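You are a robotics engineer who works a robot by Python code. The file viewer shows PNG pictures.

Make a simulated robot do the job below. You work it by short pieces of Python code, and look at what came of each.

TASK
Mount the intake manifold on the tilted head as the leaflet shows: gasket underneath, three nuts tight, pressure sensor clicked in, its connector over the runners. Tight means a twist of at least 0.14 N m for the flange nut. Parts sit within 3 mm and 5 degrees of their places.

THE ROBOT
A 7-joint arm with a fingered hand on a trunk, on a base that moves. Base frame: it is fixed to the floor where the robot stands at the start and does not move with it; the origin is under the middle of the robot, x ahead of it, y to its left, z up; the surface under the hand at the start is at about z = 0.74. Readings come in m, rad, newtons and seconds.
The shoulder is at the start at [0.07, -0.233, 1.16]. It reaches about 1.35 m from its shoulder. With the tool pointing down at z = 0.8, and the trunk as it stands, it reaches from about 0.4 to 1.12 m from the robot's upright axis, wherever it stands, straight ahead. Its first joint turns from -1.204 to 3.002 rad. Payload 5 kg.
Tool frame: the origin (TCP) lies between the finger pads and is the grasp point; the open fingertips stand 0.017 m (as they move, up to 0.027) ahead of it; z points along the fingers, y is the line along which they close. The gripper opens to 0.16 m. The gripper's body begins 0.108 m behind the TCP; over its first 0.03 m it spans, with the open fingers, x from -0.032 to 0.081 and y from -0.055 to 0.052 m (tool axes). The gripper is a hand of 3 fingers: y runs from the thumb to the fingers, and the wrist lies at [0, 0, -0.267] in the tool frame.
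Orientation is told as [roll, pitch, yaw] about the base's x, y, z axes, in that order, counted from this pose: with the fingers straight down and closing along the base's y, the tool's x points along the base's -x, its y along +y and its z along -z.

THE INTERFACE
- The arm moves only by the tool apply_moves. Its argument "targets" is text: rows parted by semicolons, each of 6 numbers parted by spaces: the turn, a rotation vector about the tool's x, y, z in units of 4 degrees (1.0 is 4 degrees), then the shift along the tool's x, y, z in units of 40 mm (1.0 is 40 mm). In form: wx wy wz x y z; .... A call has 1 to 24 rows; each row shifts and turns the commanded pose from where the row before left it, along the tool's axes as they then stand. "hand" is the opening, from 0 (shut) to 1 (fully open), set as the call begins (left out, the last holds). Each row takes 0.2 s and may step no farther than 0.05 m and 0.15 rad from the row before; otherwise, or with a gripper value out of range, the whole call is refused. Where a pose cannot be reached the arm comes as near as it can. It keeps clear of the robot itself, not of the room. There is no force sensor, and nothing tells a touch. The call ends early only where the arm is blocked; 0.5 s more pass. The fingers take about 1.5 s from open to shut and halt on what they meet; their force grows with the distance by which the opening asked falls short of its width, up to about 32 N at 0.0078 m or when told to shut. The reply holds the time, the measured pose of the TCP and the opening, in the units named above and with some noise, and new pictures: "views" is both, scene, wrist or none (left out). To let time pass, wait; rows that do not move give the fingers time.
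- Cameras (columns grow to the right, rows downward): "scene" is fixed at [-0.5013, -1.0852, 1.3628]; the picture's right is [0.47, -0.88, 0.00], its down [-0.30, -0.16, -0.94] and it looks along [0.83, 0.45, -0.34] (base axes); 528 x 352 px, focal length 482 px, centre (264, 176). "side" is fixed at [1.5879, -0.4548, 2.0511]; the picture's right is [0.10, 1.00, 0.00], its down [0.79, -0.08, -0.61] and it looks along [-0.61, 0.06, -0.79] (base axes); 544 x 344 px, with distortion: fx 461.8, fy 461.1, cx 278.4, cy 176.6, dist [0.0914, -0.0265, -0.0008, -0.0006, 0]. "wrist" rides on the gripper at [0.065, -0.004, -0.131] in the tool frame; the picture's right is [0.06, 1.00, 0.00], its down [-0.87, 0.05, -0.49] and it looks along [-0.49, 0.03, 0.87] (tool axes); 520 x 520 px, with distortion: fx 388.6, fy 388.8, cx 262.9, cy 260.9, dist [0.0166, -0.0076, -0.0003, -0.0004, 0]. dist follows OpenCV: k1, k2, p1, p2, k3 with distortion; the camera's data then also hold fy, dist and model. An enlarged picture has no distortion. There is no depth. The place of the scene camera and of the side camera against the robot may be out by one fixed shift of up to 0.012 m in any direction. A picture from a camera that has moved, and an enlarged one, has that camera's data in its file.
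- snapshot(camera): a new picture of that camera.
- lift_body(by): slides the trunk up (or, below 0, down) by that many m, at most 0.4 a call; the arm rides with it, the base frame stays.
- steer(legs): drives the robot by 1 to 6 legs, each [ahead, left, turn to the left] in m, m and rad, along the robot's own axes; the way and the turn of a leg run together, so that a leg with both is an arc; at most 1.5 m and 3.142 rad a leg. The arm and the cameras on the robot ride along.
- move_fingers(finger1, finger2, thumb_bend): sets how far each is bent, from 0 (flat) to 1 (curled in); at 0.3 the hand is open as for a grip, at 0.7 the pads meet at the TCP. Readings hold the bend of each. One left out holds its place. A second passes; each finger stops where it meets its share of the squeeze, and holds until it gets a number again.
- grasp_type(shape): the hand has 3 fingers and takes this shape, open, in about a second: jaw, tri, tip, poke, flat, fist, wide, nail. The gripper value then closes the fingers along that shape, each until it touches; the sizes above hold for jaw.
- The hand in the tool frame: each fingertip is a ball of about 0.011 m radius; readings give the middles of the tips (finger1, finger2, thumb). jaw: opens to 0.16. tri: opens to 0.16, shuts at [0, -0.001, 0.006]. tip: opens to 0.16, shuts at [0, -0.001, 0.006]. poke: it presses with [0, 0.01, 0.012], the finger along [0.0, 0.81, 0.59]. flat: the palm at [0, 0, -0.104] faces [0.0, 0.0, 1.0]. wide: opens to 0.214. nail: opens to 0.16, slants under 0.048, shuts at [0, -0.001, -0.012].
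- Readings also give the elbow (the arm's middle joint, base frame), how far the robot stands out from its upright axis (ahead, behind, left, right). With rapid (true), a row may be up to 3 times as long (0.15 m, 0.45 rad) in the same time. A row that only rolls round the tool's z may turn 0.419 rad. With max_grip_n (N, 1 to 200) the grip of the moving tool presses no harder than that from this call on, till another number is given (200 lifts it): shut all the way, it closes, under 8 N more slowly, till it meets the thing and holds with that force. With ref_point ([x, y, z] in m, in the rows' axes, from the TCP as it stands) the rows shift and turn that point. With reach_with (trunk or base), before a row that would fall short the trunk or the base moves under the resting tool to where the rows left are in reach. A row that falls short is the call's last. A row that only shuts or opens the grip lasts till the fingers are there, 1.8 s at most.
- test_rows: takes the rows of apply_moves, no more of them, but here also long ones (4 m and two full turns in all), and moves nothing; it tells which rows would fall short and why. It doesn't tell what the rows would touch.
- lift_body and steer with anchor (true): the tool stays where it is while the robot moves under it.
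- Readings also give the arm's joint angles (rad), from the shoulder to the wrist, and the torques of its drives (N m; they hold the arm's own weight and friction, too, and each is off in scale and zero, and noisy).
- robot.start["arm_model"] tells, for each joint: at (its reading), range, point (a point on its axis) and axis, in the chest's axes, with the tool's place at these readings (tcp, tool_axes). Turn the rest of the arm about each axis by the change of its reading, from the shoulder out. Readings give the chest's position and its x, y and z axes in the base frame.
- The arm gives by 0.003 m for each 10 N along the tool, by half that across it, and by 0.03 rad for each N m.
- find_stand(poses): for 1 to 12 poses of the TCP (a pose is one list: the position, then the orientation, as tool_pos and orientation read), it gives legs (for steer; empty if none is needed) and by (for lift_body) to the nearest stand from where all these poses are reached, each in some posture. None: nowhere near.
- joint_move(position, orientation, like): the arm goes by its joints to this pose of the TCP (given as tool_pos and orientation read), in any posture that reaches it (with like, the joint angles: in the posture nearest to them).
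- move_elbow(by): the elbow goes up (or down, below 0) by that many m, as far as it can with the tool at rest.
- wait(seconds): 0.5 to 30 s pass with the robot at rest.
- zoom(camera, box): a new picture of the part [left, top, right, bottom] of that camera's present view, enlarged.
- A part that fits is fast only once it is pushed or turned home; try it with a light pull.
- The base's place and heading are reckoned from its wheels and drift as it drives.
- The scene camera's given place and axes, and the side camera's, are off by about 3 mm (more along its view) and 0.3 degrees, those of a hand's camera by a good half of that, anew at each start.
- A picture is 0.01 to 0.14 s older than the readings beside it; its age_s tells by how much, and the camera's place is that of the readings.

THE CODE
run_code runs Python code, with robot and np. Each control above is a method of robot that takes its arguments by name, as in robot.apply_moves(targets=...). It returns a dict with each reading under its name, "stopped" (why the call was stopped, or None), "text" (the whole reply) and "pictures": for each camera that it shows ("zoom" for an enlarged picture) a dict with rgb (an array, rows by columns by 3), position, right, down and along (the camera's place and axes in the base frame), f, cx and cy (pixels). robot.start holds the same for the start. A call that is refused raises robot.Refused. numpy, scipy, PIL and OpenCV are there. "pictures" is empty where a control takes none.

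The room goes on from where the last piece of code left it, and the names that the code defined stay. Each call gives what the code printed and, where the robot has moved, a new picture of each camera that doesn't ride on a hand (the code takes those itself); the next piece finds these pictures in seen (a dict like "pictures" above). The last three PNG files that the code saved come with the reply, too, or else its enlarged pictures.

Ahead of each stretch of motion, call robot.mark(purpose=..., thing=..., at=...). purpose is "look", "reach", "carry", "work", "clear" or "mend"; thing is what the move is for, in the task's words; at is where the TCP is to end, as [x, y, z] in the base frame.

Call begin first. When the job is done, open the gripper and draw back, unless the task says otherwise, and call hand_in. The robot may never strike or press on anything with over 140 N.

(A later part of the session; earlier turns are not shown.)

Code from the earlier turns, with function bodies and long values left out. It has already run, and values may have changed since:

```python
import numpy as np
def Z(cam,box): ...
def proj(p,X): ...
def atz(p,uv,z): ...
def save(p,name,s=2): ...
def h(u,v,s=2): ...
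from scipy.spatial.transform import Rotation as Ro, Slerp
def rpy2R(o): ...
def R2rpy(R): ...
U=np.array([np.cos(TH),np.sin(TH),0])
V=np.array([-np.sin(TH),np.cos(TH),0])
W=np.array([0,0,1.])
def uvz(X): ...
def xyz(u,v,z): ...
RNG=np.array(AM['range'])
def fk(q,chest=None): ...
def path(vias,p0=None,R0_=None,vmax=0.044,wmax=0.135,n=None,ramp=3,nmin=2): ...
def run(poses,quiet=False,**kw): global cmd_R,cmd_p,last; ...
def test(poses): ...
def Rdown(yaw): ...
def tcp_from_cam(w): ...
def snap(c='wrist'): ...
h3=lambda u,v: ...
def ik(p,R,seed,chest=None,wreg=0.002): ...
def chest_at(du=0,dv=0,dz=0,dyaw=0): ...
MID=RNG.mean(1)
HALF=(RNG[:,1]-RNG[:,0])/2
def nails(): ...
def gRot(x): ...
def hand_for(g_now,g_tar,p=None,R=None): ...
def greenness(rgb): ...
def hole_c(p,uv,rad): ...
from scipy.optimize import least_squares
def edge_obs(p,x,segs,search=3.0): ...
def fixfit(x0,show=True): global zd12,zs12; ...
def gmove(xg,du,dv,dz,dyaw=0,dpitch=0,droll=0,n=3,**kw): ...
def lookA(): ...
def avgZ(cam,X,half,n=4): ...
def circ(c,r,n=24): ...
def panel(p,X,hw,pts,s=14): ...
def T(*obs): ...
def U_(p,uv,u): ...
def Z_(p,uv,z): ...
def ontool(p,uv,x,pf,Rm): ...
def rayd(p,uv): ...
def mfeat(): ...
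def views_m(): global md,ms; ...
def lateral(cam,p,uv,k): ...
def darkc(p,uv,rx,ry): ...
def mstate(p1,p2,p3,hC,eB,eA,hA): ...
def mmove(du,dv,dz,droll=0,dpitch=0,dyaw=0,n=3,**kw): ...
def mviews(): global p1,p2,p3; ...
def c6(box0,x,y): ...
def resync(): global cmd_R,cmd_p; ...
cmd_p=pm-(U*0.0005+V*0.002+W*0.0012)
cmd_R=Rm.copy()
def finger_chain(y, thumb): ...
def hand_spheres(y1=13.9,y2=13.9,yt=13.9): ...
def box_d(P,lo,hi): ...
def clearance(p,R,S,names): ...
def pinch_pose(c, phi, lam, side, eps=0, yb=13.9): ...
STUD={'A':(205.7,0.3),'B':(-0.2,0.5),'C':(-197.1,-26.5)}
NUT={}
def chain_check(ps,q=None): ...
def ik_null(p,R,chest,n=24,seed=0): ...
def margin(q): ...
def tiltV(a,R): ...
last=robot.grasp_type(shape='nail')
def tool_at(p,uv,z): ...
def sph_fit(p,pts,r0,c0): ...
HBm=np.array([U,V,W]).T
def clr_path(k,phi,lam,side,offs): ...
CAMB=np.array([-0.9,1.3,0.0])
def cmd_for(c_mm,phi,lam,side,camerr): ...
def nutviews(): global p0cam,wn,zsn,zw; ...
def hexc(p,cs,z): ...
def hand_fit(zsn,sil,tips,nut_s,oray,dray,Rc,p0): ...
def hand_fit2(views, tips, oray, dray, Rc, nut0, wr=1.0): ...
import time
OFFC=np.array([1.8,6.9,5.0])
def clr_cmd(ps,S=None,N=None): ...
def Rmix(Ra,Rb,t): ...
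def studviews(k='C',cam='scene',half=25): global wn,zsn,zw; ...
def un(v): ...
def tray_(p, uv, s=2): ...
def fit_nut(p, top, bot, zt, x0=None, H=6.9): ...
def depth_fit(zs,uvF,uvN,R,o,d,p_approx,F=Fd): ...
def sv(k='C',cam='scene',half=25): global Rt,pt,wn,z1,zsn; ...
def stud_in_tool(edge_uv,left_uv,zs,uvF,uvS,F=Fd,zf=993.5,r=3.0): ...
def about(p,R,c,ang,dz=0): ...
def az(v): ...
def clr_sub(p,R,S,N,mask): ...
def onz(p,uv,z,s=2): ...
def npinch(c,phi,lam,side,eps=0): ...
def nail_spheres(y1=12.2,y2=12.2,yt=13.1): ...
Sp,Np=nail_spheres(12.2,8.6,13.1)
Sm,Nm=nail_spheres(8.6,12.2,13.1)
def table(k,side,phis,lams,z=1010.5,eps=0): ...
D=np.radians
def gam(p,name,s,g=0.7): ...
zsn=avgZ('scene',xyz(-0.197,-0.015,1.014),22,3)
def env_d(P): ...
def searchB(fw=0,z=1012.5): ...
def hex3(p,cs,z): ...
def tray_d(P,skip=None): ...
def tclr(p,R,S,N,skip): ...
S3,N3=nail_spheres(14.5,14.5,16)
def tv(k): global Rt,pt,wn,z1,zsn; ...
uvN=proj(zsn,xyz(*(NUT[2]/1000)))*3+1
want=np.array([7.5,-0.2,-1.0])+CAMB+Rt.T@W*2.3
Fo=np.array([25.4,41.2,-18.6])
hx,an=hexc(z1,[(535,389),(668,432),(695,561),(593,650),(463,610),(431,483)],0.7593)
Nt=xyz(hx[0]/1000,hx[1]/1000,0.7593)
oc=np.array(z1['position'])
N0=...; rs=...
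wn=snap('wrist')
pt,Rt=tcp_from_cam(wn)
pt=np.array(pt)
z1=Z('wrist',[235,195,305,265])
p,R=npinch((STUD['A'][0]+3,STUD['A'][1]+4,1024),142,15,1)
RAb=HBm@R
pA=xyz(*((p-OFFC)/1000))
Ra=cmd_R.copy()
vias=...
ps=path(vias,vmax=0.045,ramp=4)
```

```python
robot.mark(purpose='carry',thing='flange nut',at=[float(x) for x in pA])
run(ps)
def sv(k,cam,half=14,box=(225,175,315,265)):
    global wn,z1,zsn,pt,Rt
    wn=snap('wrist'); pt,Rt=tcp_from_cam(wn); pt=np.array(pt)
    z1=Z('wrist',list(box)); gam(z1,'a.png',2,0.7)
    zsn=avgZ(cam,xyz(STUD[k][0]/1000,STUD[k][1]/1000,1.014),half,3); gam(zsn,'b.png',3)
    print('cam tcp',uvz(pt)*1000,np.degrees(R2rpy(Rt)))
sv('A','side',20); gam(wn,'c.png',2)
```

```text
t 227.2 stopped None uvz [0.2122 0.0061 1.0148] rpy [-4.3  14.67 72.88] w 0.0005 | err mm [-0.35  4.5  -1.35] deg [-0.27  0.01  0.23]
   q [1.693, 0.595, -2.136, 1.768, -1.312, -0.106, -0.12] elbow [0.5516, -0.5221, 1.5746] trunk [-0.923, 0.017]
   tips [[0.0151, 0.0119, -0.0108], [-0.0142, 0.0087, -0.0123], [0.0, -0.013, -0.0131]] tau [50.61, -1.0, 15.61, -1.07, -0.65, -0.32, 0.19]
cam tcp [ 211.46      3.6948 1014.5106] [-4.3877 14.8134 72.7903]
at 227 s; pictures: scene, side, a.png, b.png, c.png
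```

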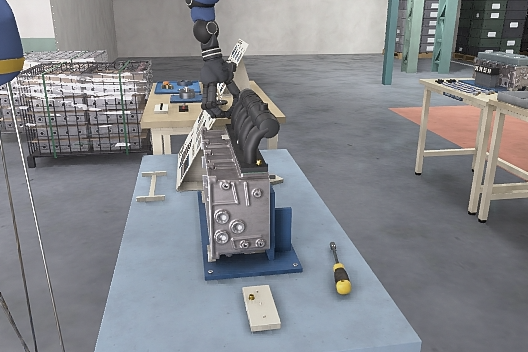

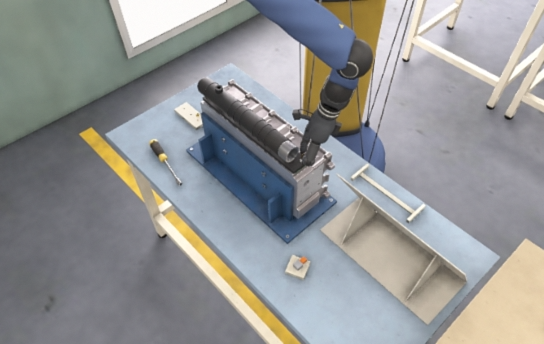

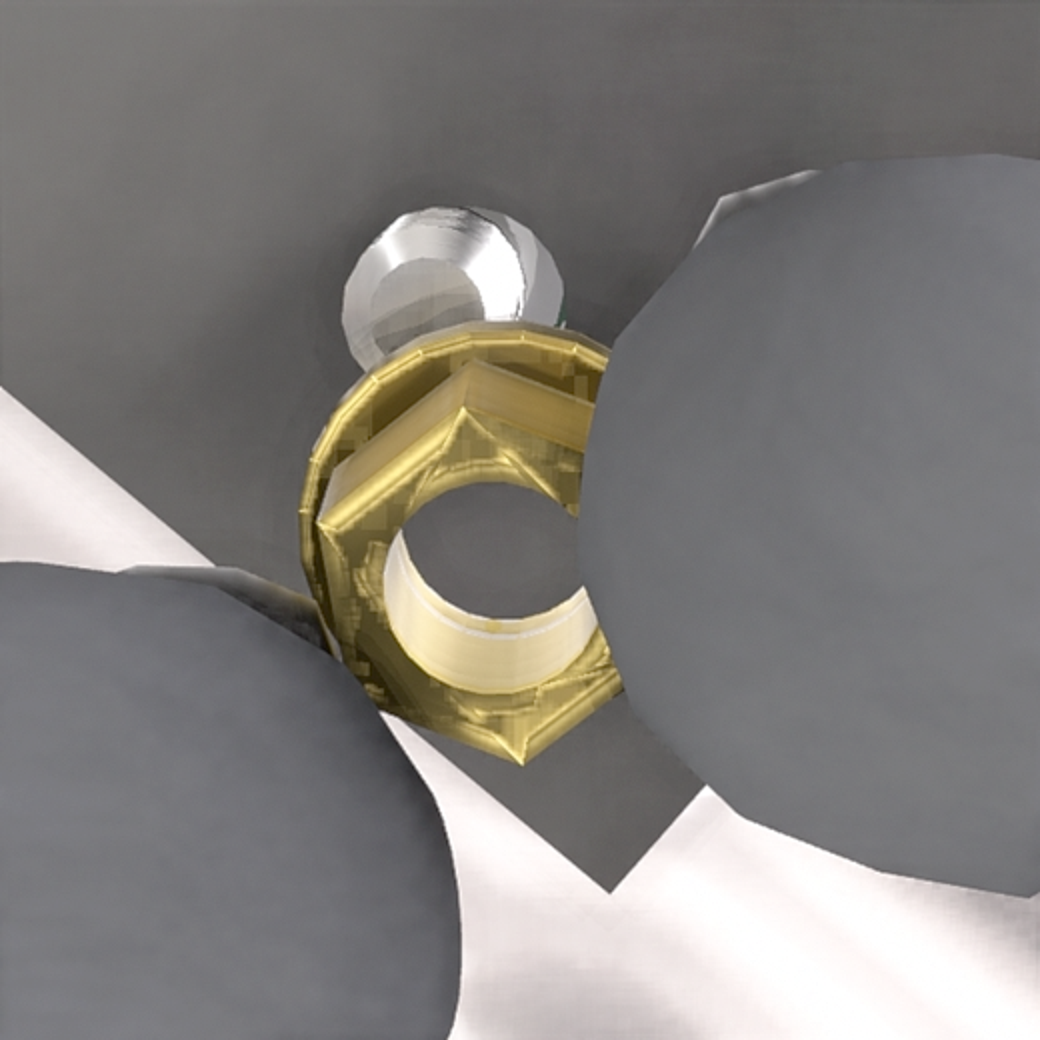

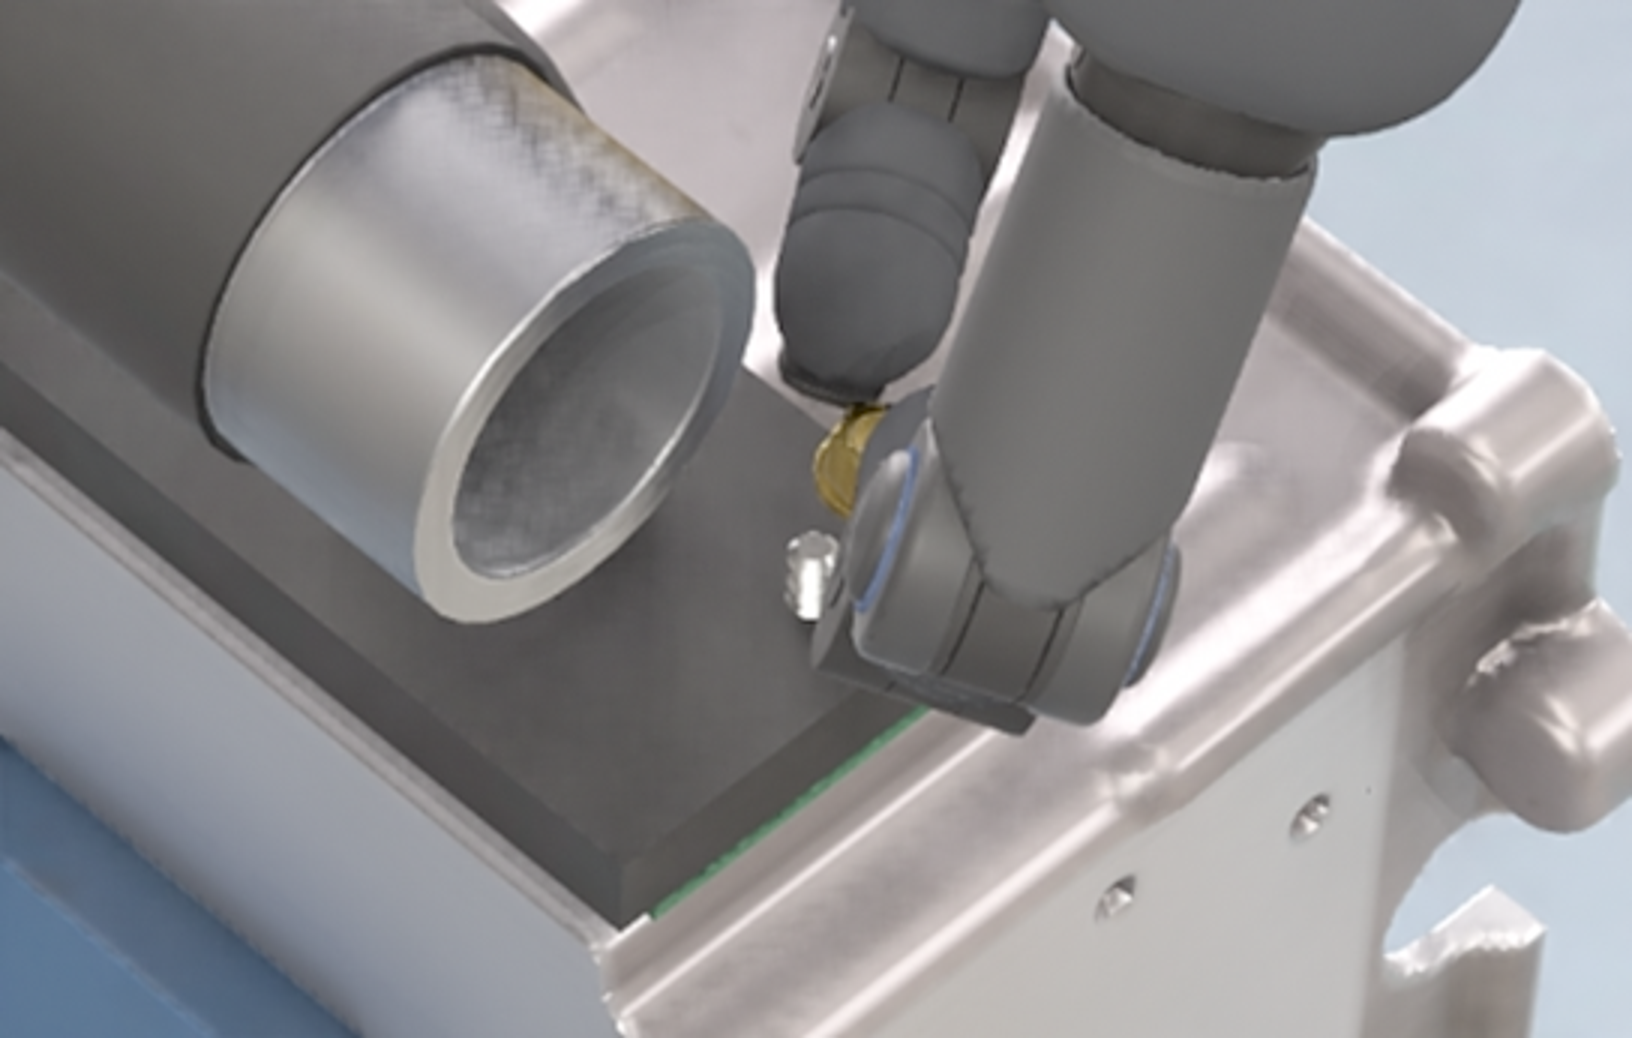

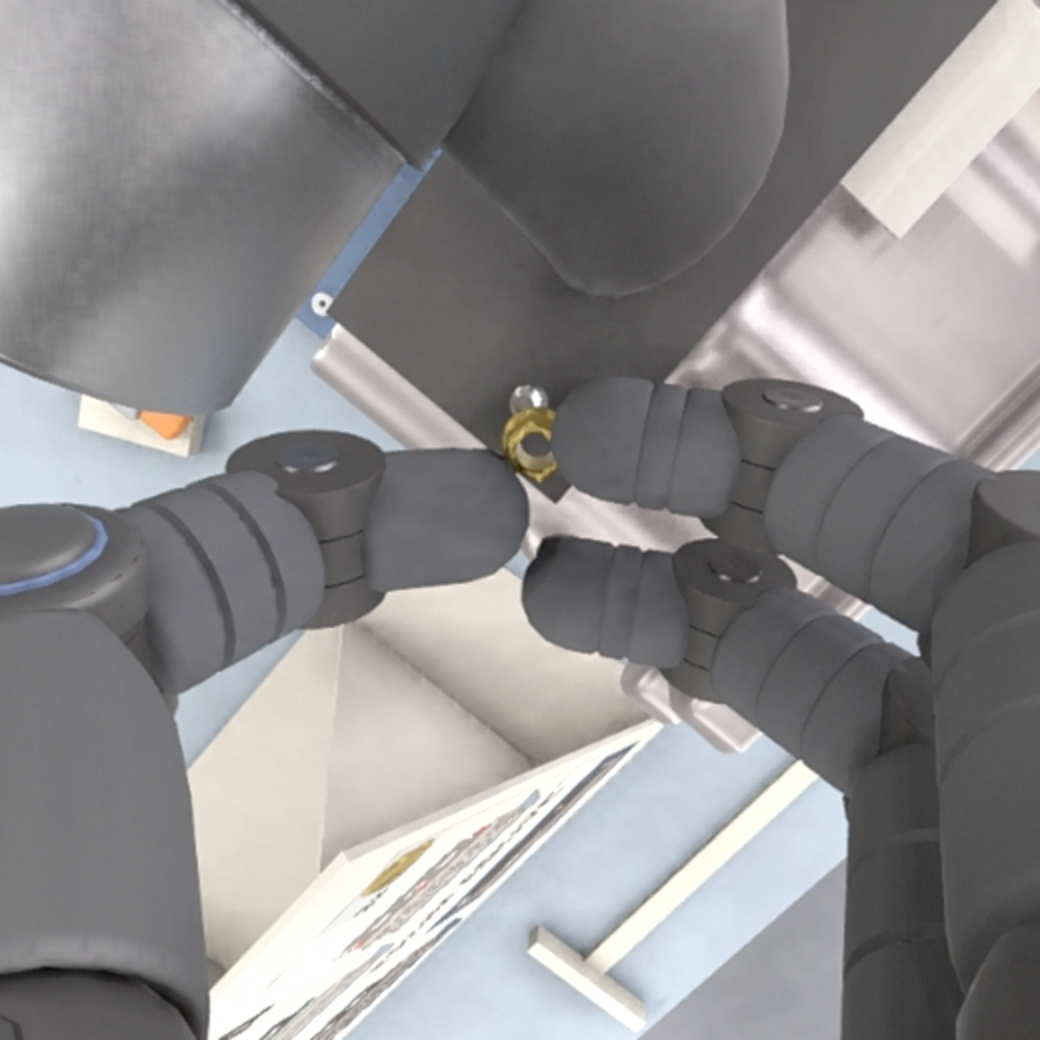

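```python
c,Rn,e=fit_nut(z1,[(0,(464,408)),(5,(318,524)),(3,(521,765))],[(0,(473,360)),(5,(335,468))],-3.1,x0=[7,1,0,0,-0.2])
ax=HBm.T@Rt@Rn[:,2]; NB=c+Rn[:,2]*8.6; print(c,ax,np.degrees(np.arccos(-ax[2])),e,'bottom cam',uvz(pt+Rt@NB/1000)*1000)
# hole circles as a check of the axis
for zs_ in (1002,1003.5,1005): print(zs_,uvz(atz(z1,h(427.5,313),zs_/1000))*1000, uvz(atz(z1,h(611,892),(zs_-9.5)/1000))*1000)
# side camera: nut flange rim (left edge), stud top
dS=un(rayd(zsn,h3(812,548))); os_=np.array(zsn['position']); St=os_+dS*((xyz(0.2057,0.0003,1.0083)-os_)@dS); print('stud top side',uvz(St)*1000)
for dz in (6,8,10,12):
    zs_=1003.5+(uvz(pt+Rt@NB/1000)[2]*1000-1003.5)-dz
    Sc=atz(z1,h(427.5,313),zs_/1000); rel=pt+Rt@NB/1000-Sc
    rim=np.array([proj(zsn,St+rel+Rt@Rn@np.array([6.5*np.cos(a),6.5*np.sin(a),-0.6])/1000)*3+1 for a in np.linspace(0,2*np.pi,90)])
    i=np.argmin(rim[:,0]); print(dz,HBm.T@rel*1000,'rim left',rim[i],'rim bottom',rim[np.argmax(rim[:,1])])
```

```text
[ 7.274   1.2252 -3.1   ] [-0.0778 -0.0782 -0.9939] 6.332131136265288 0.04006197515713589 bottom cam [ 204.8464    0.5622 1010.7204]
1002 [ 202.3185   -5.4618 1002.    ] [215.5316  14.0105 992.5   ]
1003.5 [ 202.1427   -5.491  1003.5   ] [215.2459  13.8062 994.    ]
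1005 [ 201.9669   -5.5202 1005.    ] [214.9602  13.6019 995.5   ]
stud top side [ 205.1323    0.2128 1008.5673]
6 [2.8468 6.077  6.    ] rim left [813.7183 491.7284] rim bottom [877.3522 542.1939]
8 [2.6123 6.0381 8.    ] rim left [812.7036 479.3532] rim bottom [876.4059 529.8431]
10 [ 2.3779  5.9992 10.    ] rim left [811.6867 466.9505] rim bottom [875.4575 517.4648]
12 [ 2.1435  5.9603 12.    ] rim left [810.6675 454.5201] rim bottom [874.507  505.0588]
at 227 s; pictures: none, as the robot has not moved
```

```python
def rot_about_tool_point(pt_tool_mm,Rnew,dp_uvz_mm):
    cpt=cmd_p+cmd_R@pt_tool_mm/1000
    return cpt+HBm@np.array(dp_uvz_mm)/1000-Rnew@pt_tool_mm/1000,Rnew
axw=Rt@Rn[:,2]; rv=np.cross(axw,-W); Rfix=Ro.from_rotvec(un(rv)*np.arcsin(np.linalg.norm(rv))).as_matrix()
tp,tR=rot_about_tool_point(NB-CAMB,Rfix@cmd_R,[-2.4,-5.6,-5.5]); print(uvz(tp),np.degrees(R2rpy(tR)),clr_cmd([(tp,tR)],Sp,Np))
robot.mark(purpose='carry',thing='flange nut',at=[float(x) for x in tp])
run(path([(tp,tR)],n=4)); sv('A','side',20)
```

```text
[ 0.2098 -0.0043  1.0115] [-3.1521  8.1617 72.876 ] [(np.float64(7.879494908734266), 'runner', 'f10')]
t 228.4 stopped None uvz [ 0.2096 -0.0007  1.0122] rpy [-3.32  8.08 73.05] w 0.0005 | err mm [-0.28  3.62  0.7 ] deg [ 0.03 -0.19  0.2 ]
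   q [1.7, 0.677, -2.126, 1.791, -1.216, -0.093, -0.187] elbow [0.5251, -0.5613, 1.5684] trunk [-0.923, 0.017]
   tips [[0.0151, 0.0119, -0.0108], [-0.0142, 0.0087, -0.0123], [0.0, -0.013, -0.0131]] tau [48.02, -2.63, 17.26, -0.25, -0.18, -0.49, 0.13]
cam tcp [ 209.6476   -2.3755 1009.8781] [-3.3673  8.177  73.032 ]
at 228 s; pictures: scene, side, a.png, b.png
```

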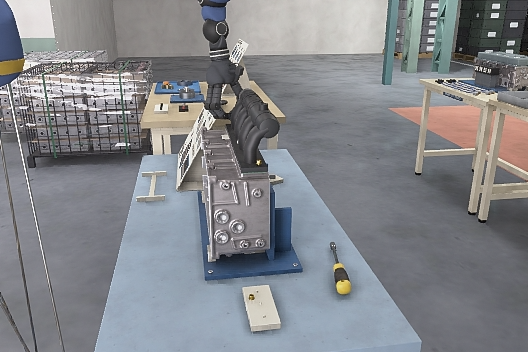

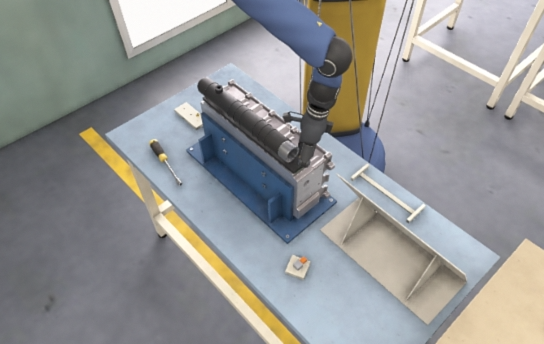

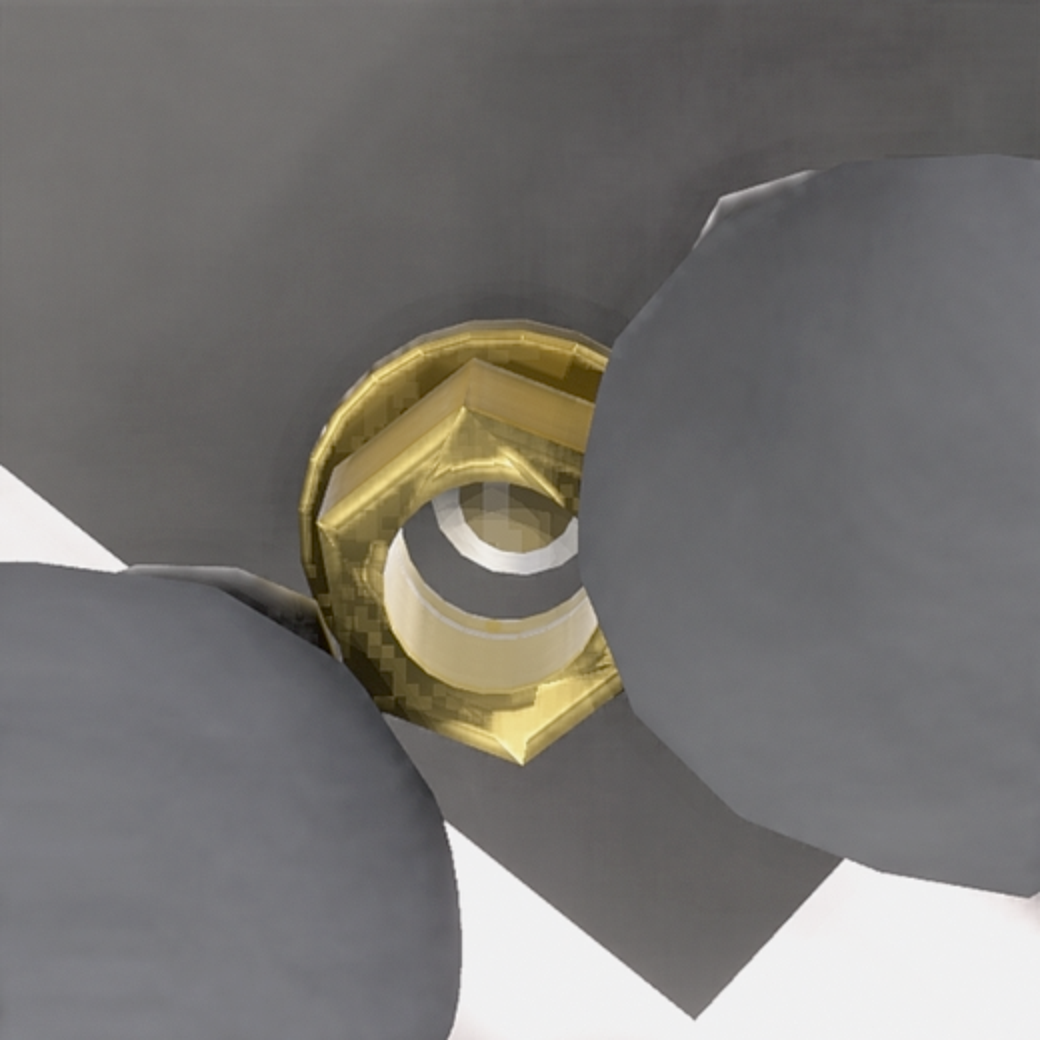

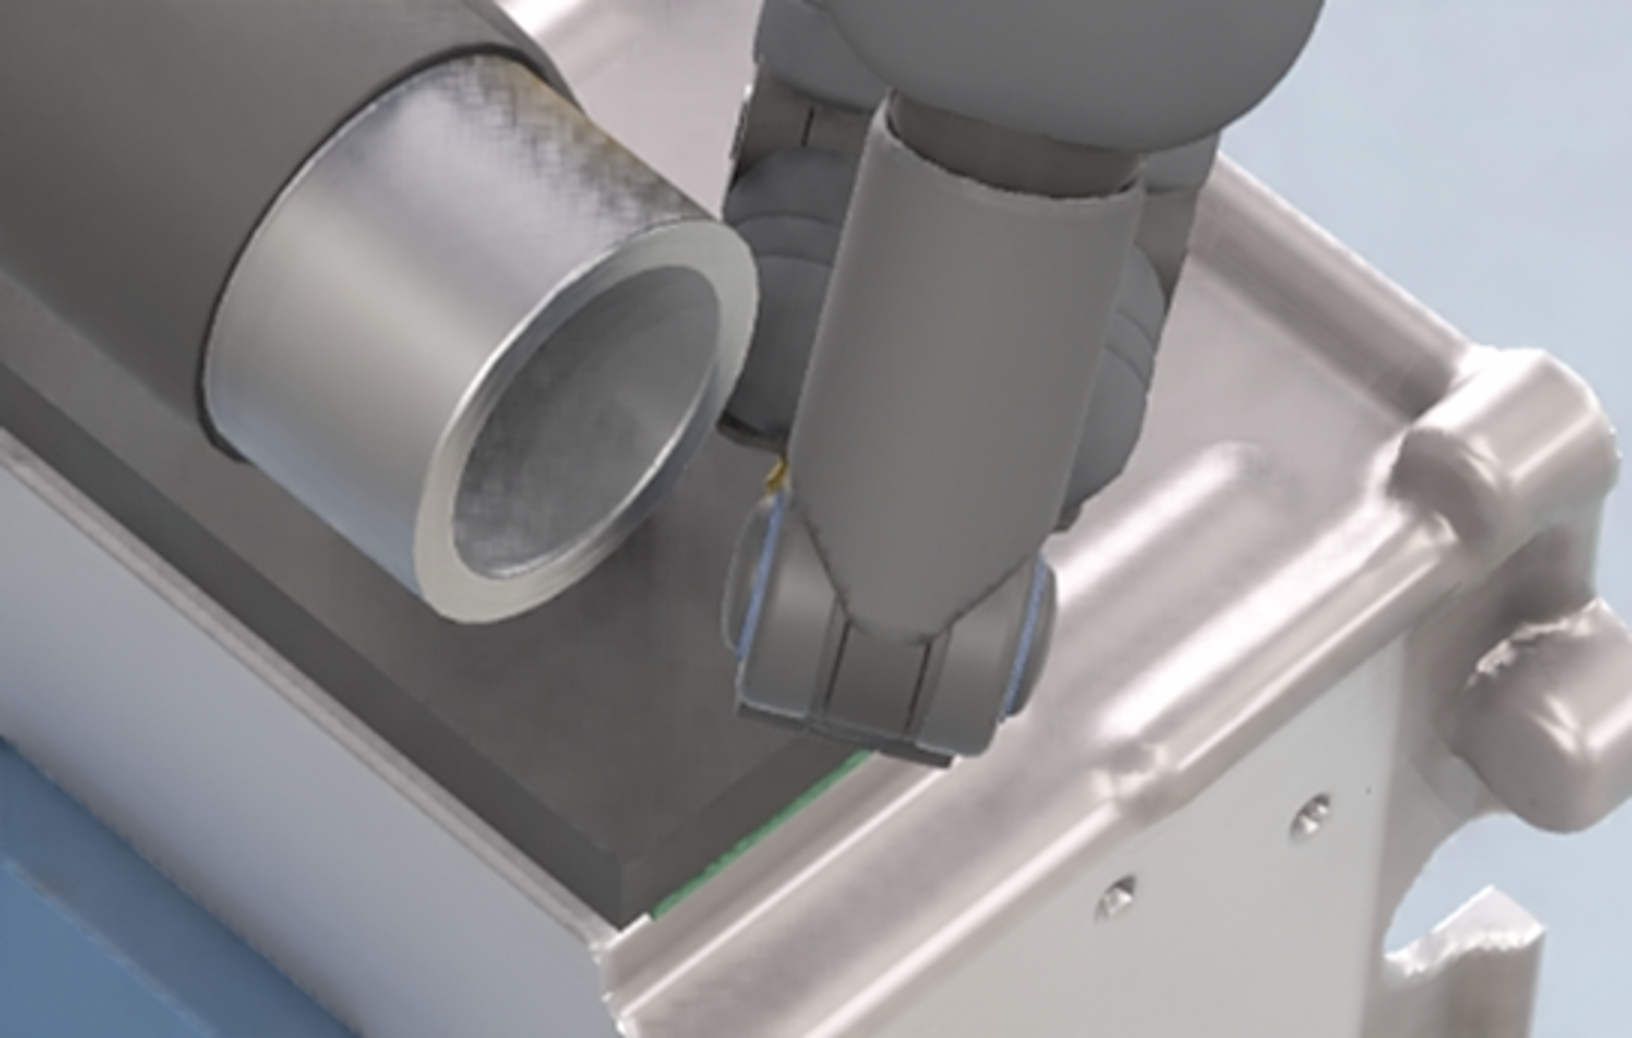

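```python
nb=pt+Rt@NB/1000; print(HBm.T@Rt@Rn[:,2],uvz(nb)*1000)
for dz in (3,5,7):
    Sc=atz(z1,h(517,496),nb[2]-dz/1000); Cn=atz(z1,h(695,1019),nb[2]-(dz+9.5)/1000); print(dz,HBm.T@(Sc-nb)*1000,HBm.T@(Cn-Sc)*1000)
```

```text
[ 0.0059  0.0034 -1.    ] [ 203.3871   -5.17   1005.3048]
3 [-0.2362  0.3358 -3.    ] [13.1038 19.3596 -9.5   ]
5 [ 0.2105  0.6265 -5.    ] [13.2446 19.5901 -9.5   ]
7 [ 0.6573  0.9173 -7.    ] [13.3854 19.8206 -9.5   ]
at 228 s; pictures: none, as the robot has not moved
```

```python
t1=cmd_p+U*0.0002+V*0.0005; tgt=t1-W*0.0095
robot.mark(purpose='carry',thing='flange nut',at=[float(x) for x in tgt])
run([(t1-W*d,cmd_R) for d in (0.001,0.003,0.005,0.007,0.0085,0.0095)]); sv('A','side',20)
```

```text
t 229.8 stopped None uvz [0.2118 0.0002 1.0033] rpy [-3.32  8.08 73.05] w 0.0006 | err mm [1.75 4.07 1.3 ] deg [ 0.03 -0.19  0.2 ]
   q [1.684, 0.672, -2.126, 1.78, -1.208, -0.099, -0.19] elbow [0.5297, -0.56, 1.5656] trunk [-0.923, 0.017]
   tips [[0.0151, 0.0119, -0.0108], [-0.0142, 0.0087, -0.0123], [0.0, -0.014, -0.0122]] tau [47.01, -3.4, 16.54, 0.66, 0.11, -0.32, 0.24]
cam tcp [ 209.5498   -0.8329 1000.474 ] [-3.248   8.1729 72.9681]
at 230 s; pictures: scene, side, a.png, b.png
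```

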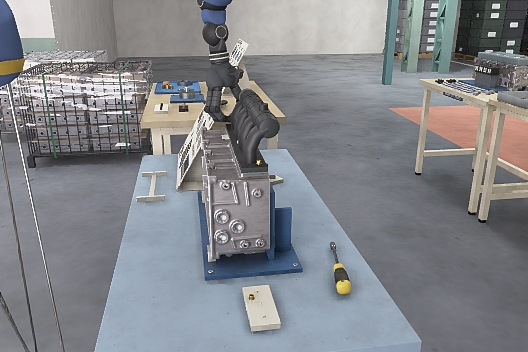

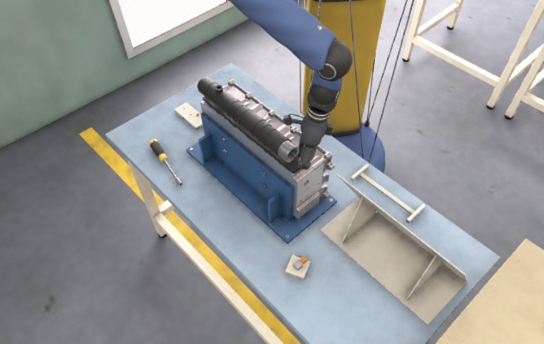

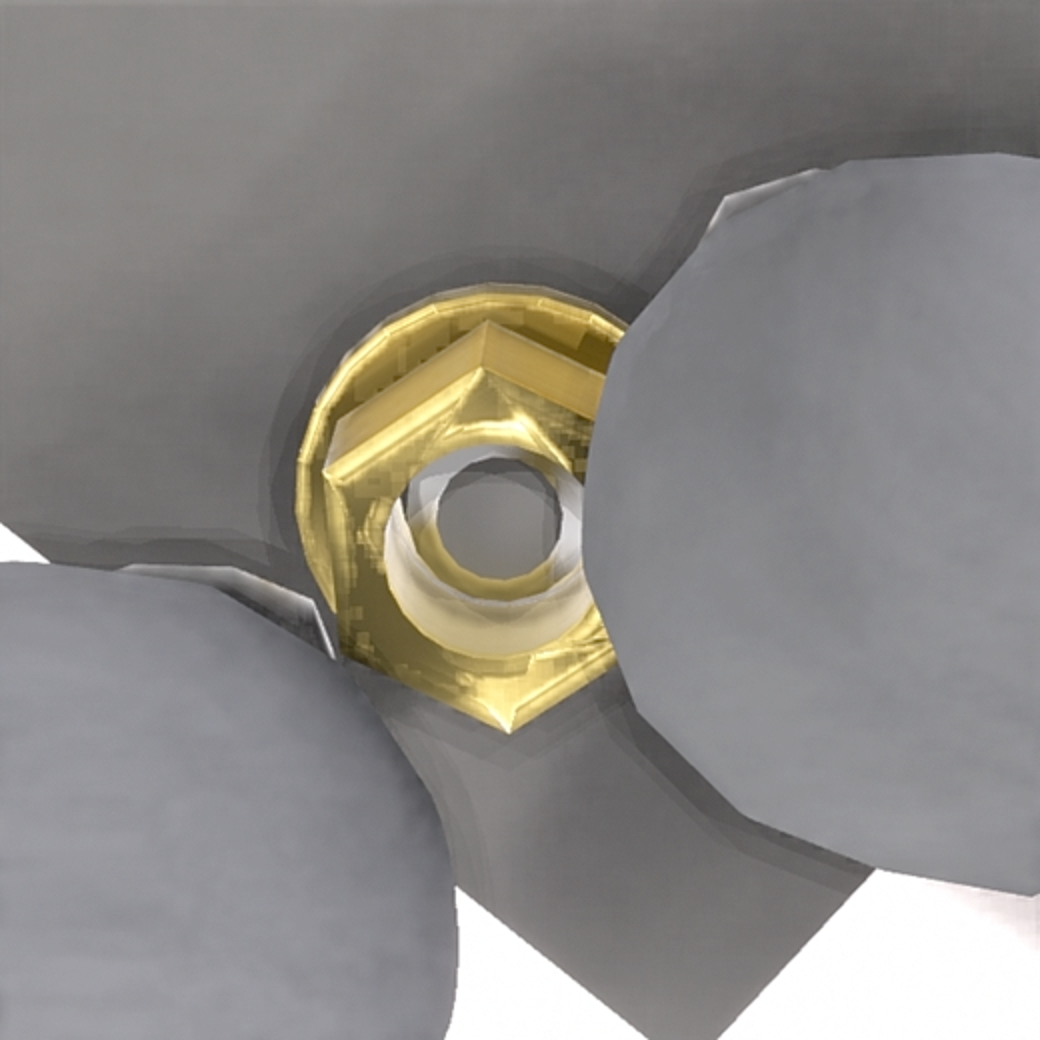

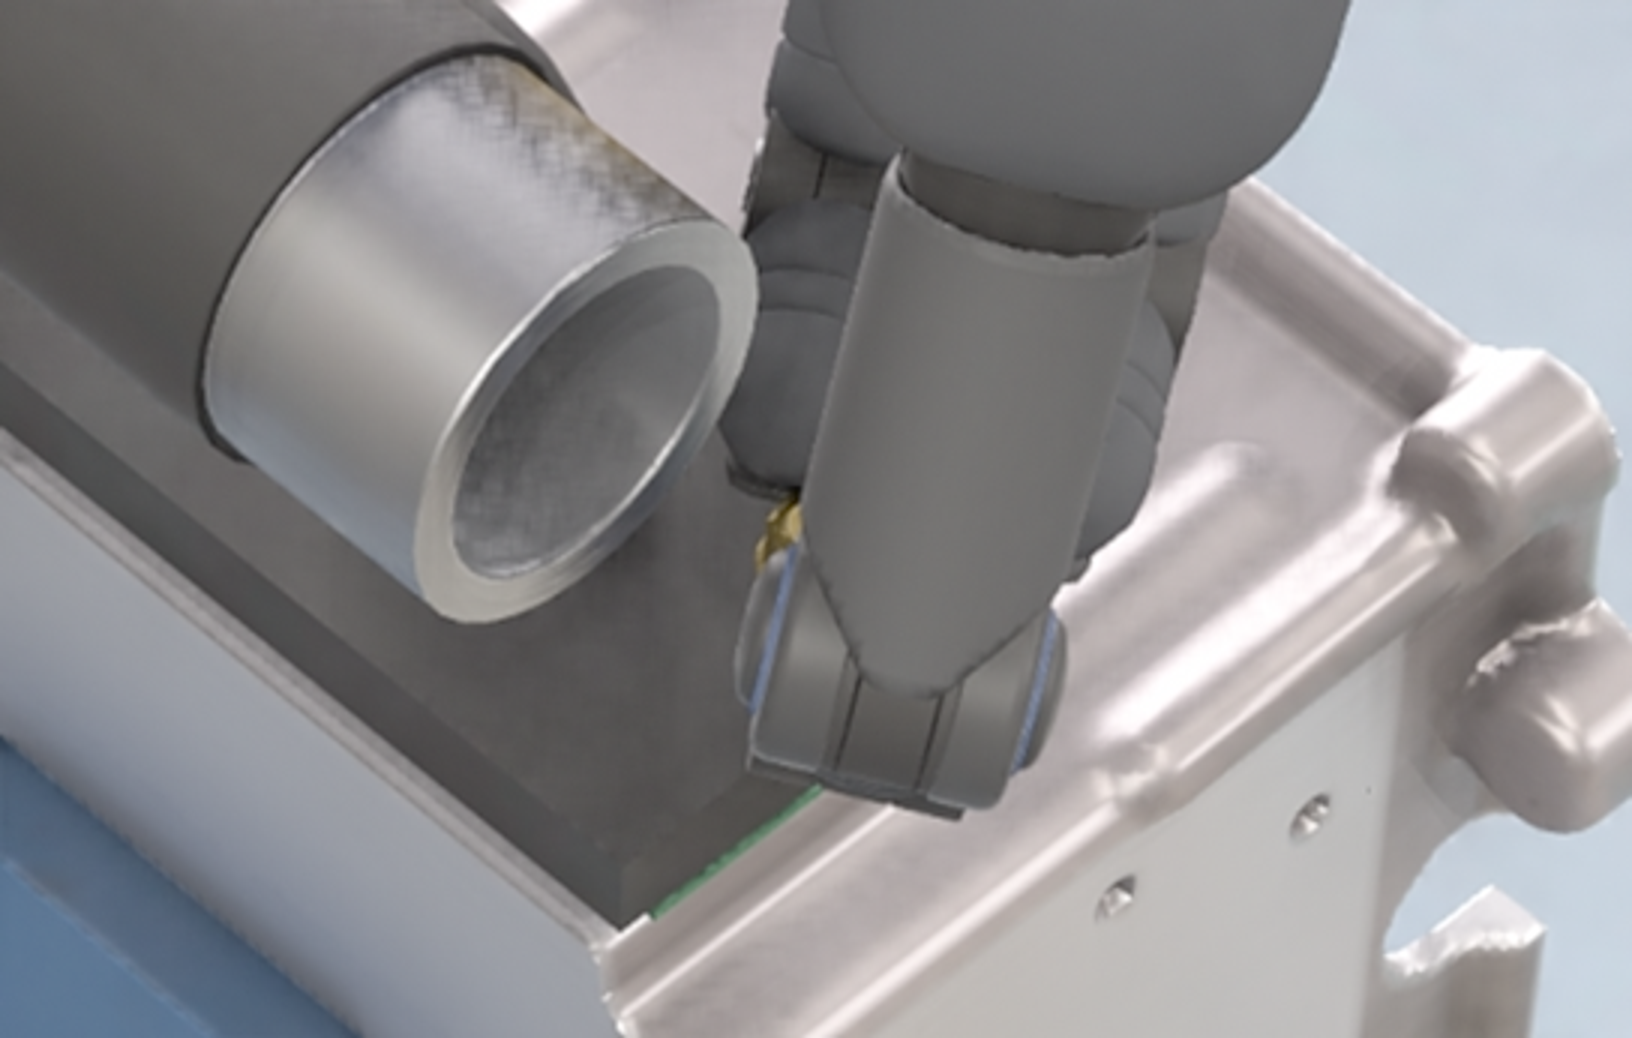

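```python
NUT[2]=np.array([-900.,0,0])
for lam in (15,20,25):
    p,R=npinch((*NUT[1][:2],761.6),154,lam,-1); print(lam,np.round(np.degrees(R2rpy(HBm@R)),1),tclr(p,R,S3,N3,(1,2)))
for vv in (22,23.5,25):
  for lam in (55,60):
    cc=np.array([NUT[1][0],vv,761.9])+1.3*np.array([np.cos(D(64)),np.sin(D(64)),0])
    p,R=npinch(cc,154,lam,-1); print(vv,lam,np.round(np.degrees(R2rpy(HBm@R)),1),tclr(p,R,S3,N3,(1,2)),tclr(p,R,Sm,Nm,(1,2))['tray'],clearance(p,R,S3,N3))
for lam in (55,60,65):
  for eps in (0,4):
    print(lam,eps,[ (phi,round(float(clearance(*npinch((STUD['B'][0],STUD['B'][1]+1.3,1012.5),phi,lam,-1,eps),Sm,Nm)[0]),1)) for phi in (172,174,176,178,180,182)])
p,R=npinch((STUD['B'][0],STUD['B'][1]+1.3,1012.5),178,60,-1); RBb=HBm@R; pB=xyz(*((p-OFFC)/1000)); print(np.degrees(R2rpy(RBb)),pB)
p,R=npinch((NUT[1][0],24,761.9),154,60,-1); RTb=HBm@R; pT=xyz(*((p-OFFC)/1000))
p,R=npinch((*NUT[1][:2],761.6),154,20,-1); R1b=HBm@R; pP=xyz(*((p-np.array([2.5,7,3.5]))/1000))
pa=cmd_p.copy(); Ra=cmd_R.copy()
vias=[(pa+W*0.011,Ra),(pa+W*0.024+V*0.03+U*0.002,Ra),(xyz(0.12,0.075,1.035),Rmix(Ra,R1b,0.15)),(xyz(-0.17,0.075,1.035),Rmix(Ra,R1b,0.55)),(xyz(-0.32,0.055,0.99),Rmix(Ra,R1b,0.8)),(xyz(-0.368,0.015,0.85),R1b),(pP+W*0.022,R1b)]
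psb=path(vias[:1],vmax=0.008,n=2,ramp=1)+path(vias[1:],p0=vias[0][0],R0_=Ra,vmax=0.048,ramp=3)
print(len(psb),[(round(float(c[0])),c[1][:3]) for c in clr_cmd(psb,S3,N3)]); qq=chain_check(psb); print(np.round(qq[::3],2))
ps2=path([(pT,RTb)],p0=psb[-1][0],R0_=R1b)+path([(xyz(-0.37,0.04,0.85),RTb),(xyz(-0.3,0.08,1.02),Rmix(RTb,RBb,0.5)),(xyz(-0.05,0.07,1.05),RBb),(pB,RBb)],p0=pT,R0_=RTb)
print(np.round(chain_check(ps2,qq[-1][:7])[::2],2))
```

```text
15 [  4.2  14.4 117.7] {'tray': (2.7, 'f2n'), 'table': (14.7, 'f2n'), 'pin': (4.7, 'th0')}
20 [  5.7  19.2 118.2] {'tray': (1.8, 'f2n'), 'table': (13.8, 'f2n'), 'pin': (4.9, 'th0')}
25 [  7.3  24.  118.8] {'tray': (0.9, 'f2n'), 'table': (12.9, 'f2n'), 'pin': (5.0, 'th0')}
22 55 [ 21.5  51.9 127.8] {'tray': (1.5, 'th1'), 'table': (9.0, 'f2n'), 'pin': (12.1, 'th0')} (1.2, 'f2n') (np.float64(35.187547965770555), 'head', 'palm')
22 60 [ 25.5  56.4 131. ] {'tray': (0.0, 'th1'), 'table': (8.4, 'f2n'), 'pin': (12.3, 'th0')} (0.7, 'th1') (np.float64(32.968256937567325), 'head', 'palm')
23.5 55 [ 21.5  51.9 127.8] {'tray': (1.5, 'th1'), 'table': (9.0, 'f2n'), 'pin': (13.4, 'th0')} (1.6, 'f2n') (np.float64(35.341066847033424), 'head', 'palm')
23.5 60 [ 25.5  56.4 131. ] {'tray': (0.0, 'th1'), 'table': (8.4, 'f2n'), 'pin': (13.6, 'th0')} (0.7, 'th1') (np.float64(33.29562580982092), 'head', 'palm')
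25 55 [ 21.5  51.9 127.8] {'tray': (1.5, 'th1'), 'table': (9.0, 'f2n'), 'pin': (14.6, 'thn')} (2.2, 'th1') (np.float64(35.530780409490774), 'head', 'palm')
25 60 [ 25.5  56.4 131. ] {'tray': (0.0, 'th1'), 'table': (8.4, 'f2n'), 'pin': (15.0, 'th0')} (0.7, 'th1') (np.float64(33.658923507733896), 'head', 'palm')
55 0 [(172, -1.9), (174, -0.4), (176, 0.0), (178, -0.5), (180, -1.0), (182, -1.5)]
55 4 [(172, -2.1), (174, -0.6), (176, 0.9), (178, 1.8), (180, 1.4), (182, 0.1)]
60 0 [(172, -1.4), (174, 0.1), (176, 1.6), (178, 1.6), (180, 1.0), (182, 0.4)]
60 4 [(172, -1.5), (174, -0.0), (176, 1.5), (178, 3.0), (180, 2.4), (182, 1.0)]
65 0 [(172, -1.0), (174, 0.5), (176, 2.0), (178, 2.3), (180, 2.3), (182, 1.5)]
65 4 [(172, -1.1), (174, 0.4), (176, 1.9), (178, 3.0), (180, 3.0), (182, 1.8)]
[ 25.5206  56.354  155.0339] [ 0.5776 -0.4367  1.0133]
22 [(8, 'run'), (8, 'run'), (16, 'run'), (27, 'ple'), (37, 'ple'), (42, 'run'), (46, 'hea'), (46, 'hea'), (45, 'hea'), (45, 'hea'), (45, 'hea'), (45, 'hea'), (43, 'hea'), (36, 'hea'), (36, 'hea'), (43, 'hea'), (41, 'hea'), (51, 'hea'), (59, 'hea'), (64, 'hea'), (65, 'hea'), (66, 'hea')]
[[ 1.69  0.68 -2.13  1.77 -1.21 -0.09 -0.21  0.  ]
 [ 1.71  0.66 -2.11  1.83 -1.24 -0.09 -0.13  0.  ]
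 [ 1.74  0.79 -2.17  2.13 -1.29 -0.2  -0.12  0.  ]
 [ 1.78  1.   -2.27  2.34 -1.34 -0.35 -0.27  0.  ]
 [ 1.81  1.3  -2.37  2.49 -1.42 -0.54 -0.53  0.  ]
 [ 1.77  1.71 -2.42  2.43 -1.33 -0.77 -1.16  0.  ]
 [ 1.54  1.6  -2.57  2.18 -0.7  -0.86 -1.69  0.  ]
 [ 1.35  1.44 -2.57  2.04 -0.46 -0.82 -1.7   0.  ]]
[[ 1.34  1.42 -2.56  2.05 -0.46 -0.86 -1.68  0.  ]
 [ 1.2   1.26 -2.51  2.04 -0.63 -1.11 -1.37  0.  ]
 [ 1.07  0.85 -2.57  1.93 -1.47 -1.15 -0.25  0.01]
 [ 1.03  0.81 -2.57  1.84 -1.47 -1.11 -0.24  0.05]
 [ 1.04  0.82 -2.57  1.86 -1.47 -1.12 -0.25  0.06]
 [ 1.15  0.96 -2.57  2.03 -1.47 -1.19 -0.33  0.08]
 [ 0.75  1.3  -2.14  2.28 -0.   -1.94 -2.08  0.  ]
 [ 0.94  1.36 -2.27  2.45 -0.1  -2.01 -2.08  0.01]
 [ 0.5   1.39 -1.64  2.51 -0.26 -2.01 -2.21  0.02]
 [-0.45  0.43  0.16  2.51 -1.47 -2.01 -2.44  0.02]
 [-0.31  0.34  0.12  2.5  -1.47 -2.01 -2.61  0.03]
 [ 0.82  1.1  -1.67  2.37 -0.01 -2.01 -2.73  0.02]
 [ 0.82  1.07 -1.64  2.26  0.01 -1.97 -2.78  0.  ]]
at 230 s; pictures: none, as the robot has not moved
```

```python
def margin(q): return np.min(np.minimum(q-RNG[:,0],RNG[:,1]-q))
def best_ik(p,R,chest,seeds):
    out=[]
    for s in seeds:
        q,e=ik(p,R,np.array(s,float),chest)
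        if e<1e-3: out.append((round(float(margin(q)),2),np.round(q,2)))
    return sorted(out,key=lambda x:-x[0])
seeds=[[0.7,1.6,-1.9,2.0,-0.3,-0.5,-1.6],[0.5,1.3,-1.5,2.0,-0.3,-1.4,-2.0],[1.0,1.0,-2.0,2.0,0.2,-1.4,-2.4],[0.3,1.2,-0.9,2.0,-0.6,-1.3,-2.0],[0.2,1.0,-0.4,2.0,-0.6,-1.3,-2.0]]
mid1=(xyz(-0.3,0.08,1.02),Rmix(RTb,RBb,0.5)); mid2=(xyz(-0.1,0.07,1.05),RBb)
for dz in (0,-0.15,-0.3,-0.4):
    ch=chest_at(dz=dz); print('dz',dz)
    for nm,(p,R) in (('pinch1',(pP,R1b)),('pinch2',(pT,RTb)),('mid1',mid1),('mid2',mid2),('B',(pB,RBb))):
        b=best_ik(p,R,ch,seeds); print('  ',nm,b[:2])
```

```text
dz 0
   pinch1 [(0.51, array([ 0.73,  1.46, -1.9 ,  2.  , -0.48, -0.83, -1.77])), (0.51, array([ 0.41,  1.47, -1.57,  2.  , -0.5 , -0.83, -1.8 ]))]
   pinch2 [(0.24, array([ 0.33,  1.18, -1.68,  1.93, -0.08, -1.76, -2.05])), (0.24, array([ 0.26,  1.18, -1.57,  1.93, -0.19, -1.77, -1.99]))]
   mid1 []
   mid2 []
   B [(0.05, array([ 0.74,  1.07, -1.52,  2.25, -0.06, -1.96, -2.76])), (0.04, array([ 0.56,  1.06, -1.29,  2.25, -0.21, -1.96, -2.72]))]
dz -0.15
   pinch1 [(0.26, array([ 0.79,  1.68, -1.73,  2.25, -0.8 , -0.8 , -1.65])), (0.26, array([ 0.5 ,  1.68, -1.47,  2.25, -0.76, -0.8 , -1.64]))]
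   pinch2 [(0.14, array([ 0.54,  1.39, -1.85,  2.24,  0.05, -1.86, -2.2 ])), (0.14, array([ 0.31,  1.39, -1.57,  2.24, -0.04, -1.86, -2.18]))]
   mid1 []
   mid2 []
   B []
dz -0.3
   pinch1 [(0.06, array([ 0.76,  1.88, -1.4 ,  2.45, -1.12, -0.63, -1.48])), (0.06, array([ 0.49,  1.9 , -1.21,  2.45, -1.01, -0.63, -1.48]))]
   pinch2 [(0.01, array([ 0.73,  1.61, -1.89,  2.51,  0.09, -1.91, -2.38])), (0.01, array([ 0.42,  1.61, -1.6 ,  2.51,  0.1 , -1.91, -2.38]))]
   mid1 []
   mid2 []
   B []
dz -0.4
   pinch1 []
   pinch2 []
   mid1 []
   mid2 []
   B []
at 230 s; pictures: none, as the robot has not moved
```

```python
print('robot uvz',uvz(np.array([0,0,0.])),'shoulder',uvz(fk(np.array(last['joint angles']))[2][1]))
DRV=dict(butt=np.array([0.4026,-0.7981,0.773]),neck=np.array([0.488,-0.756,0.759]),tip=np.array([0.5947,-0.701,0.751])); print({k:np.round(uvz(v),3) for k,v in DRV.items()})
def ik_m(p,R,chest,seed,free7=False):
    def f(q):
        pp,RR,_=fk(q,chest)
        ro=np.cross(RR[:,2],R[:,2]) if free7 else Ro.from_matrix(RR@R.T).as_rotvec()
        x=(q-MID)/HALF
        return np.r_[(pp-p)*10,3*ro,0.01*x**3]
    s=least_squares(f,np.clip(seed,RNG[:,0]+1e-3,RNG[:,1]-1e-3),bounds=(RNG[:,0],RNG[:,1]),max_nfev=60)
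    e=np.linalg.norm(s.fun[:6])/10
    return (margin(s.x) if e<1.5e-3 else -e*10),s.x
print(MID,HALF)
Rd=Rdown(D(37))
POS={'pinch1':(pP,R1b,0),'pinch2':(pT,RTb,0),'mid1':(*mid1,0),'mid2':(*mid2,0),'B':(pB,RBb,0),
 'drvpick':(xyz(-0.335,-0.187,0.76),Rdown(D(27)),0),'dC':(xyz(-0.197,-0.03,1.21),Rd,1),'dB':(xyz(0,0,1.21),Rd,1),'dA':(xyz(0.205,0,1.21),Rd,1),'sens':(xyz(0.358,-0.154,0.775),Rd,1),'boss':(xyz(-0.094,-0.053,1.14),Rd,1)}
t0=time.time()
for du,dv,dz in ((0,0,0),(0,0.15,0),(0,0.3,0),(0.15,0.2,0),(0,0.3,-0.15),(0.15,0.3,-0.1)):
    ch=chest_at(du=du,dv=dv,dz=dz); o=[]
    for nm,(p,R,f7) in POS.items():
        b=max((ik_m(p,R,ch,np.array(s,float),f7) for s in (seeds[1],[0,1.8,-0.5,1.8,-0.5,0.2,0])),key=lambda x:x[0]); o.append('%s %.2f'%(nm,b[0]))
    print((du,dv,dz),' '.join(o),round(time.time()-t0))
```

```text
robot uvz [-0.1963  0.6874  0.    ] shoulder [-0.2807  0.4552  1.5326]
{'butt': array([-0.358, -0.192,  0.773]), 'neck': array([-0.265, -0.21 ,  0.759]), 'tip': array([-0.146, -0.231,  0.751])}
[0.9076 1.0821 0.     1.2741 0.     0.     0.    ] [2.0595 1.4835 2.5656 1.2392 1.4661 2.0071 3.002 ]
(0, 0, 0) pinch1 0.51 pinch2 0.23 mid1 -0.10 mid2 -0.22 B 0.02 drvpick 0.70 dC 0.19 dB 0.29 dA 0.26 sens 0.29 boss 0.33 6
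(0, 0.15, 0) pinch1 0.76 pinch2 0.48 mid1 0.17 mid2 0.19 B 0.30 drvpick 0.58 dC 0.47 dB 0.35 dA 0.23 sens -0.19 boss 0.46 12
(0, 0.3, 0) pinch1 0.80 pinch2 0.74 mid1 0.41 mid2 0.44 B 0.53 drvpick 0.21 dC 0.45 dB 0.29 dA 0.20 sens -1.05 boss 0.32 18
(0.15, 0.2, 0) pinch1 0.90 pinch2 0.70 mid1 0.12 mid2 0.20 B 0.42 drvpick 0.62 dC 0.47 dB 0.46 dA 0.27 sens 0.41 boss 0.55 24
(0, 0.3, -0.15) pinch1 0.62 pinch2 0.66 mid1 0.23 mid2 0.20 B 0.20 drvpick 0.31 dC 0.31 dB 0.21 dA 0.12 sens -0.61 boss 0.31 31
(0.15, 0.3, -0.1) pinch1 0.89 pinch2 0.78 mid1 0.28 mid2 0.24 B 0.47 drvpick 0.36 dC 0.38 dB 0.36 dA 0.20 sens -0.16 boss 0.44 39
at 230 s; pictures: none, as the robot has not moved
```

```python
sd=snap('side'); save(sd,'a.png',3)
for c in ((403,60),(490,106),(513,126),(385,160)): print(c,np.round(atz(sd,c,0.0),2))
for c in ((530,240),(440,335),(498,258),(231,64),(106,134)): print(c,np.round(atz(sd,c,0.743),2),np.round(uvz(atz(sd,c,0.743)),2))
for du,dv,dz,dy in ((0.15,0.25,0,0),(0.2,0.25,0,0),(0.15,0.25,0,-0.3),(0.12,0.22,0,0.3)):
    ch=chest_at(du=du,dv=dv,dz=dz,dyaw=dy); o=[]
    for nm,(p,R,f7) in POS.items():
        b=max((ik_m(p,R,ch,np.array(s,float),f7) for s in (seeds[1],[0,1.8,-0.5,1.8,-0.5,0.2,0])),key=lambda x:x[0]); o.append('%s %.2f'%(nm,b[0]))
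        if (du,dv,dy)==(0.15,0.25,0): print(nm,np.round(b[1],2))
    print((du,dv,dz,dy),' '.join(o))
```

```text
(403, 60) [-0.9   0.65  0.  ]
(490, 106) [-0.4   1.06  0.  ]
(513, 126) [-0.22  1.13  0.  ]
(385, 160) [-0.04  0.32  0.  ]
(530, 240) [0.92 0.41 0.74] [0.78 0.46 0.74]
(440, 335) [1.19 0.04 0.74] [ 0.77 -0.    0.74]
(498, 258) [0.97 0.29 0.74] [0.75 0.33 0.74]
(231, 64) [-0.05 -0.5   0.74] [-0.54  0.32  0.74]
(106, 134) [ 0.32 -0.99  0.74] [-0.54 -0.29  0.74]
pinch1 [ 0.06  1.54 -1.16  1.5  -0.39 -0.31 -2.09]
pinch2 [ 0.31  1.37 -1.62  1.58  0.08 -1.23 -2.24]
mid1 [-0.94  2.05 -0.68  2.19  0.4  -1.37 -2.18]
mid2 [-0.84  1.93 -0.21  2.25 -0.37 -1.41 -2.  ]
B [ 1.14  1.44 -1.87  2.03 -0.31 -1.36 -2.51]
drvpick [ 0.82  1.13 -1.8   0.46 -0.76  0.59 -0.84]
dC [-0.02  2.09 -0.59  1.73 -0.9   0.42  0.2 ]
dB [-0.41  2.12 -0.07  1.78 -0.95  0.38  0.35]
dA [-0.82  2.31  0.35  1.61 -0.94  0.45  0.43]
sens [ 1.    0.35  0.21  0.14 -0.   -1.15  1.22]
boss [-0.41  2.02 -0.21  1.65 -0.89  0.36  0.35]
(0.15, 0.25, 0, 0) pinch1 0.92 pinch2 0.76 mid1 0.21 mid2 0.27 B 0.49 drvpick 0.42 dC 0.48 dB 0.45 dA 0.26 sens -0.16 boss 0.55
(0.2, 0.25, 0, 0) pinch1 0.91 pinch2 0.72 mid1 0.16 mid2 0.17 B 0.09 drvpick 0.37 dC 0.48 dB 0.47 dA 0.31 sens 0.16 boss 0.56
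(0.15, 0.25, 0, -0.3) pinch1 0.69 pinch2 0.53 mid1 0.09 mid2 0.20 B 0.58 drvpick 0.14 dC 0.36 dB 0.20 dA 0.26 sens -0.61 boss 0.18
(0.12, 0.22, 0, 0.3) pinch1 0.93 pinch2 0.75 mid1 0.15 mid2 0.20 B 0.41 drvpick 0.79 dC 0.33 dB 0.45 dA 0.48 sens 0.33 boss 0.49
at 230 s; pictures: a.png
```

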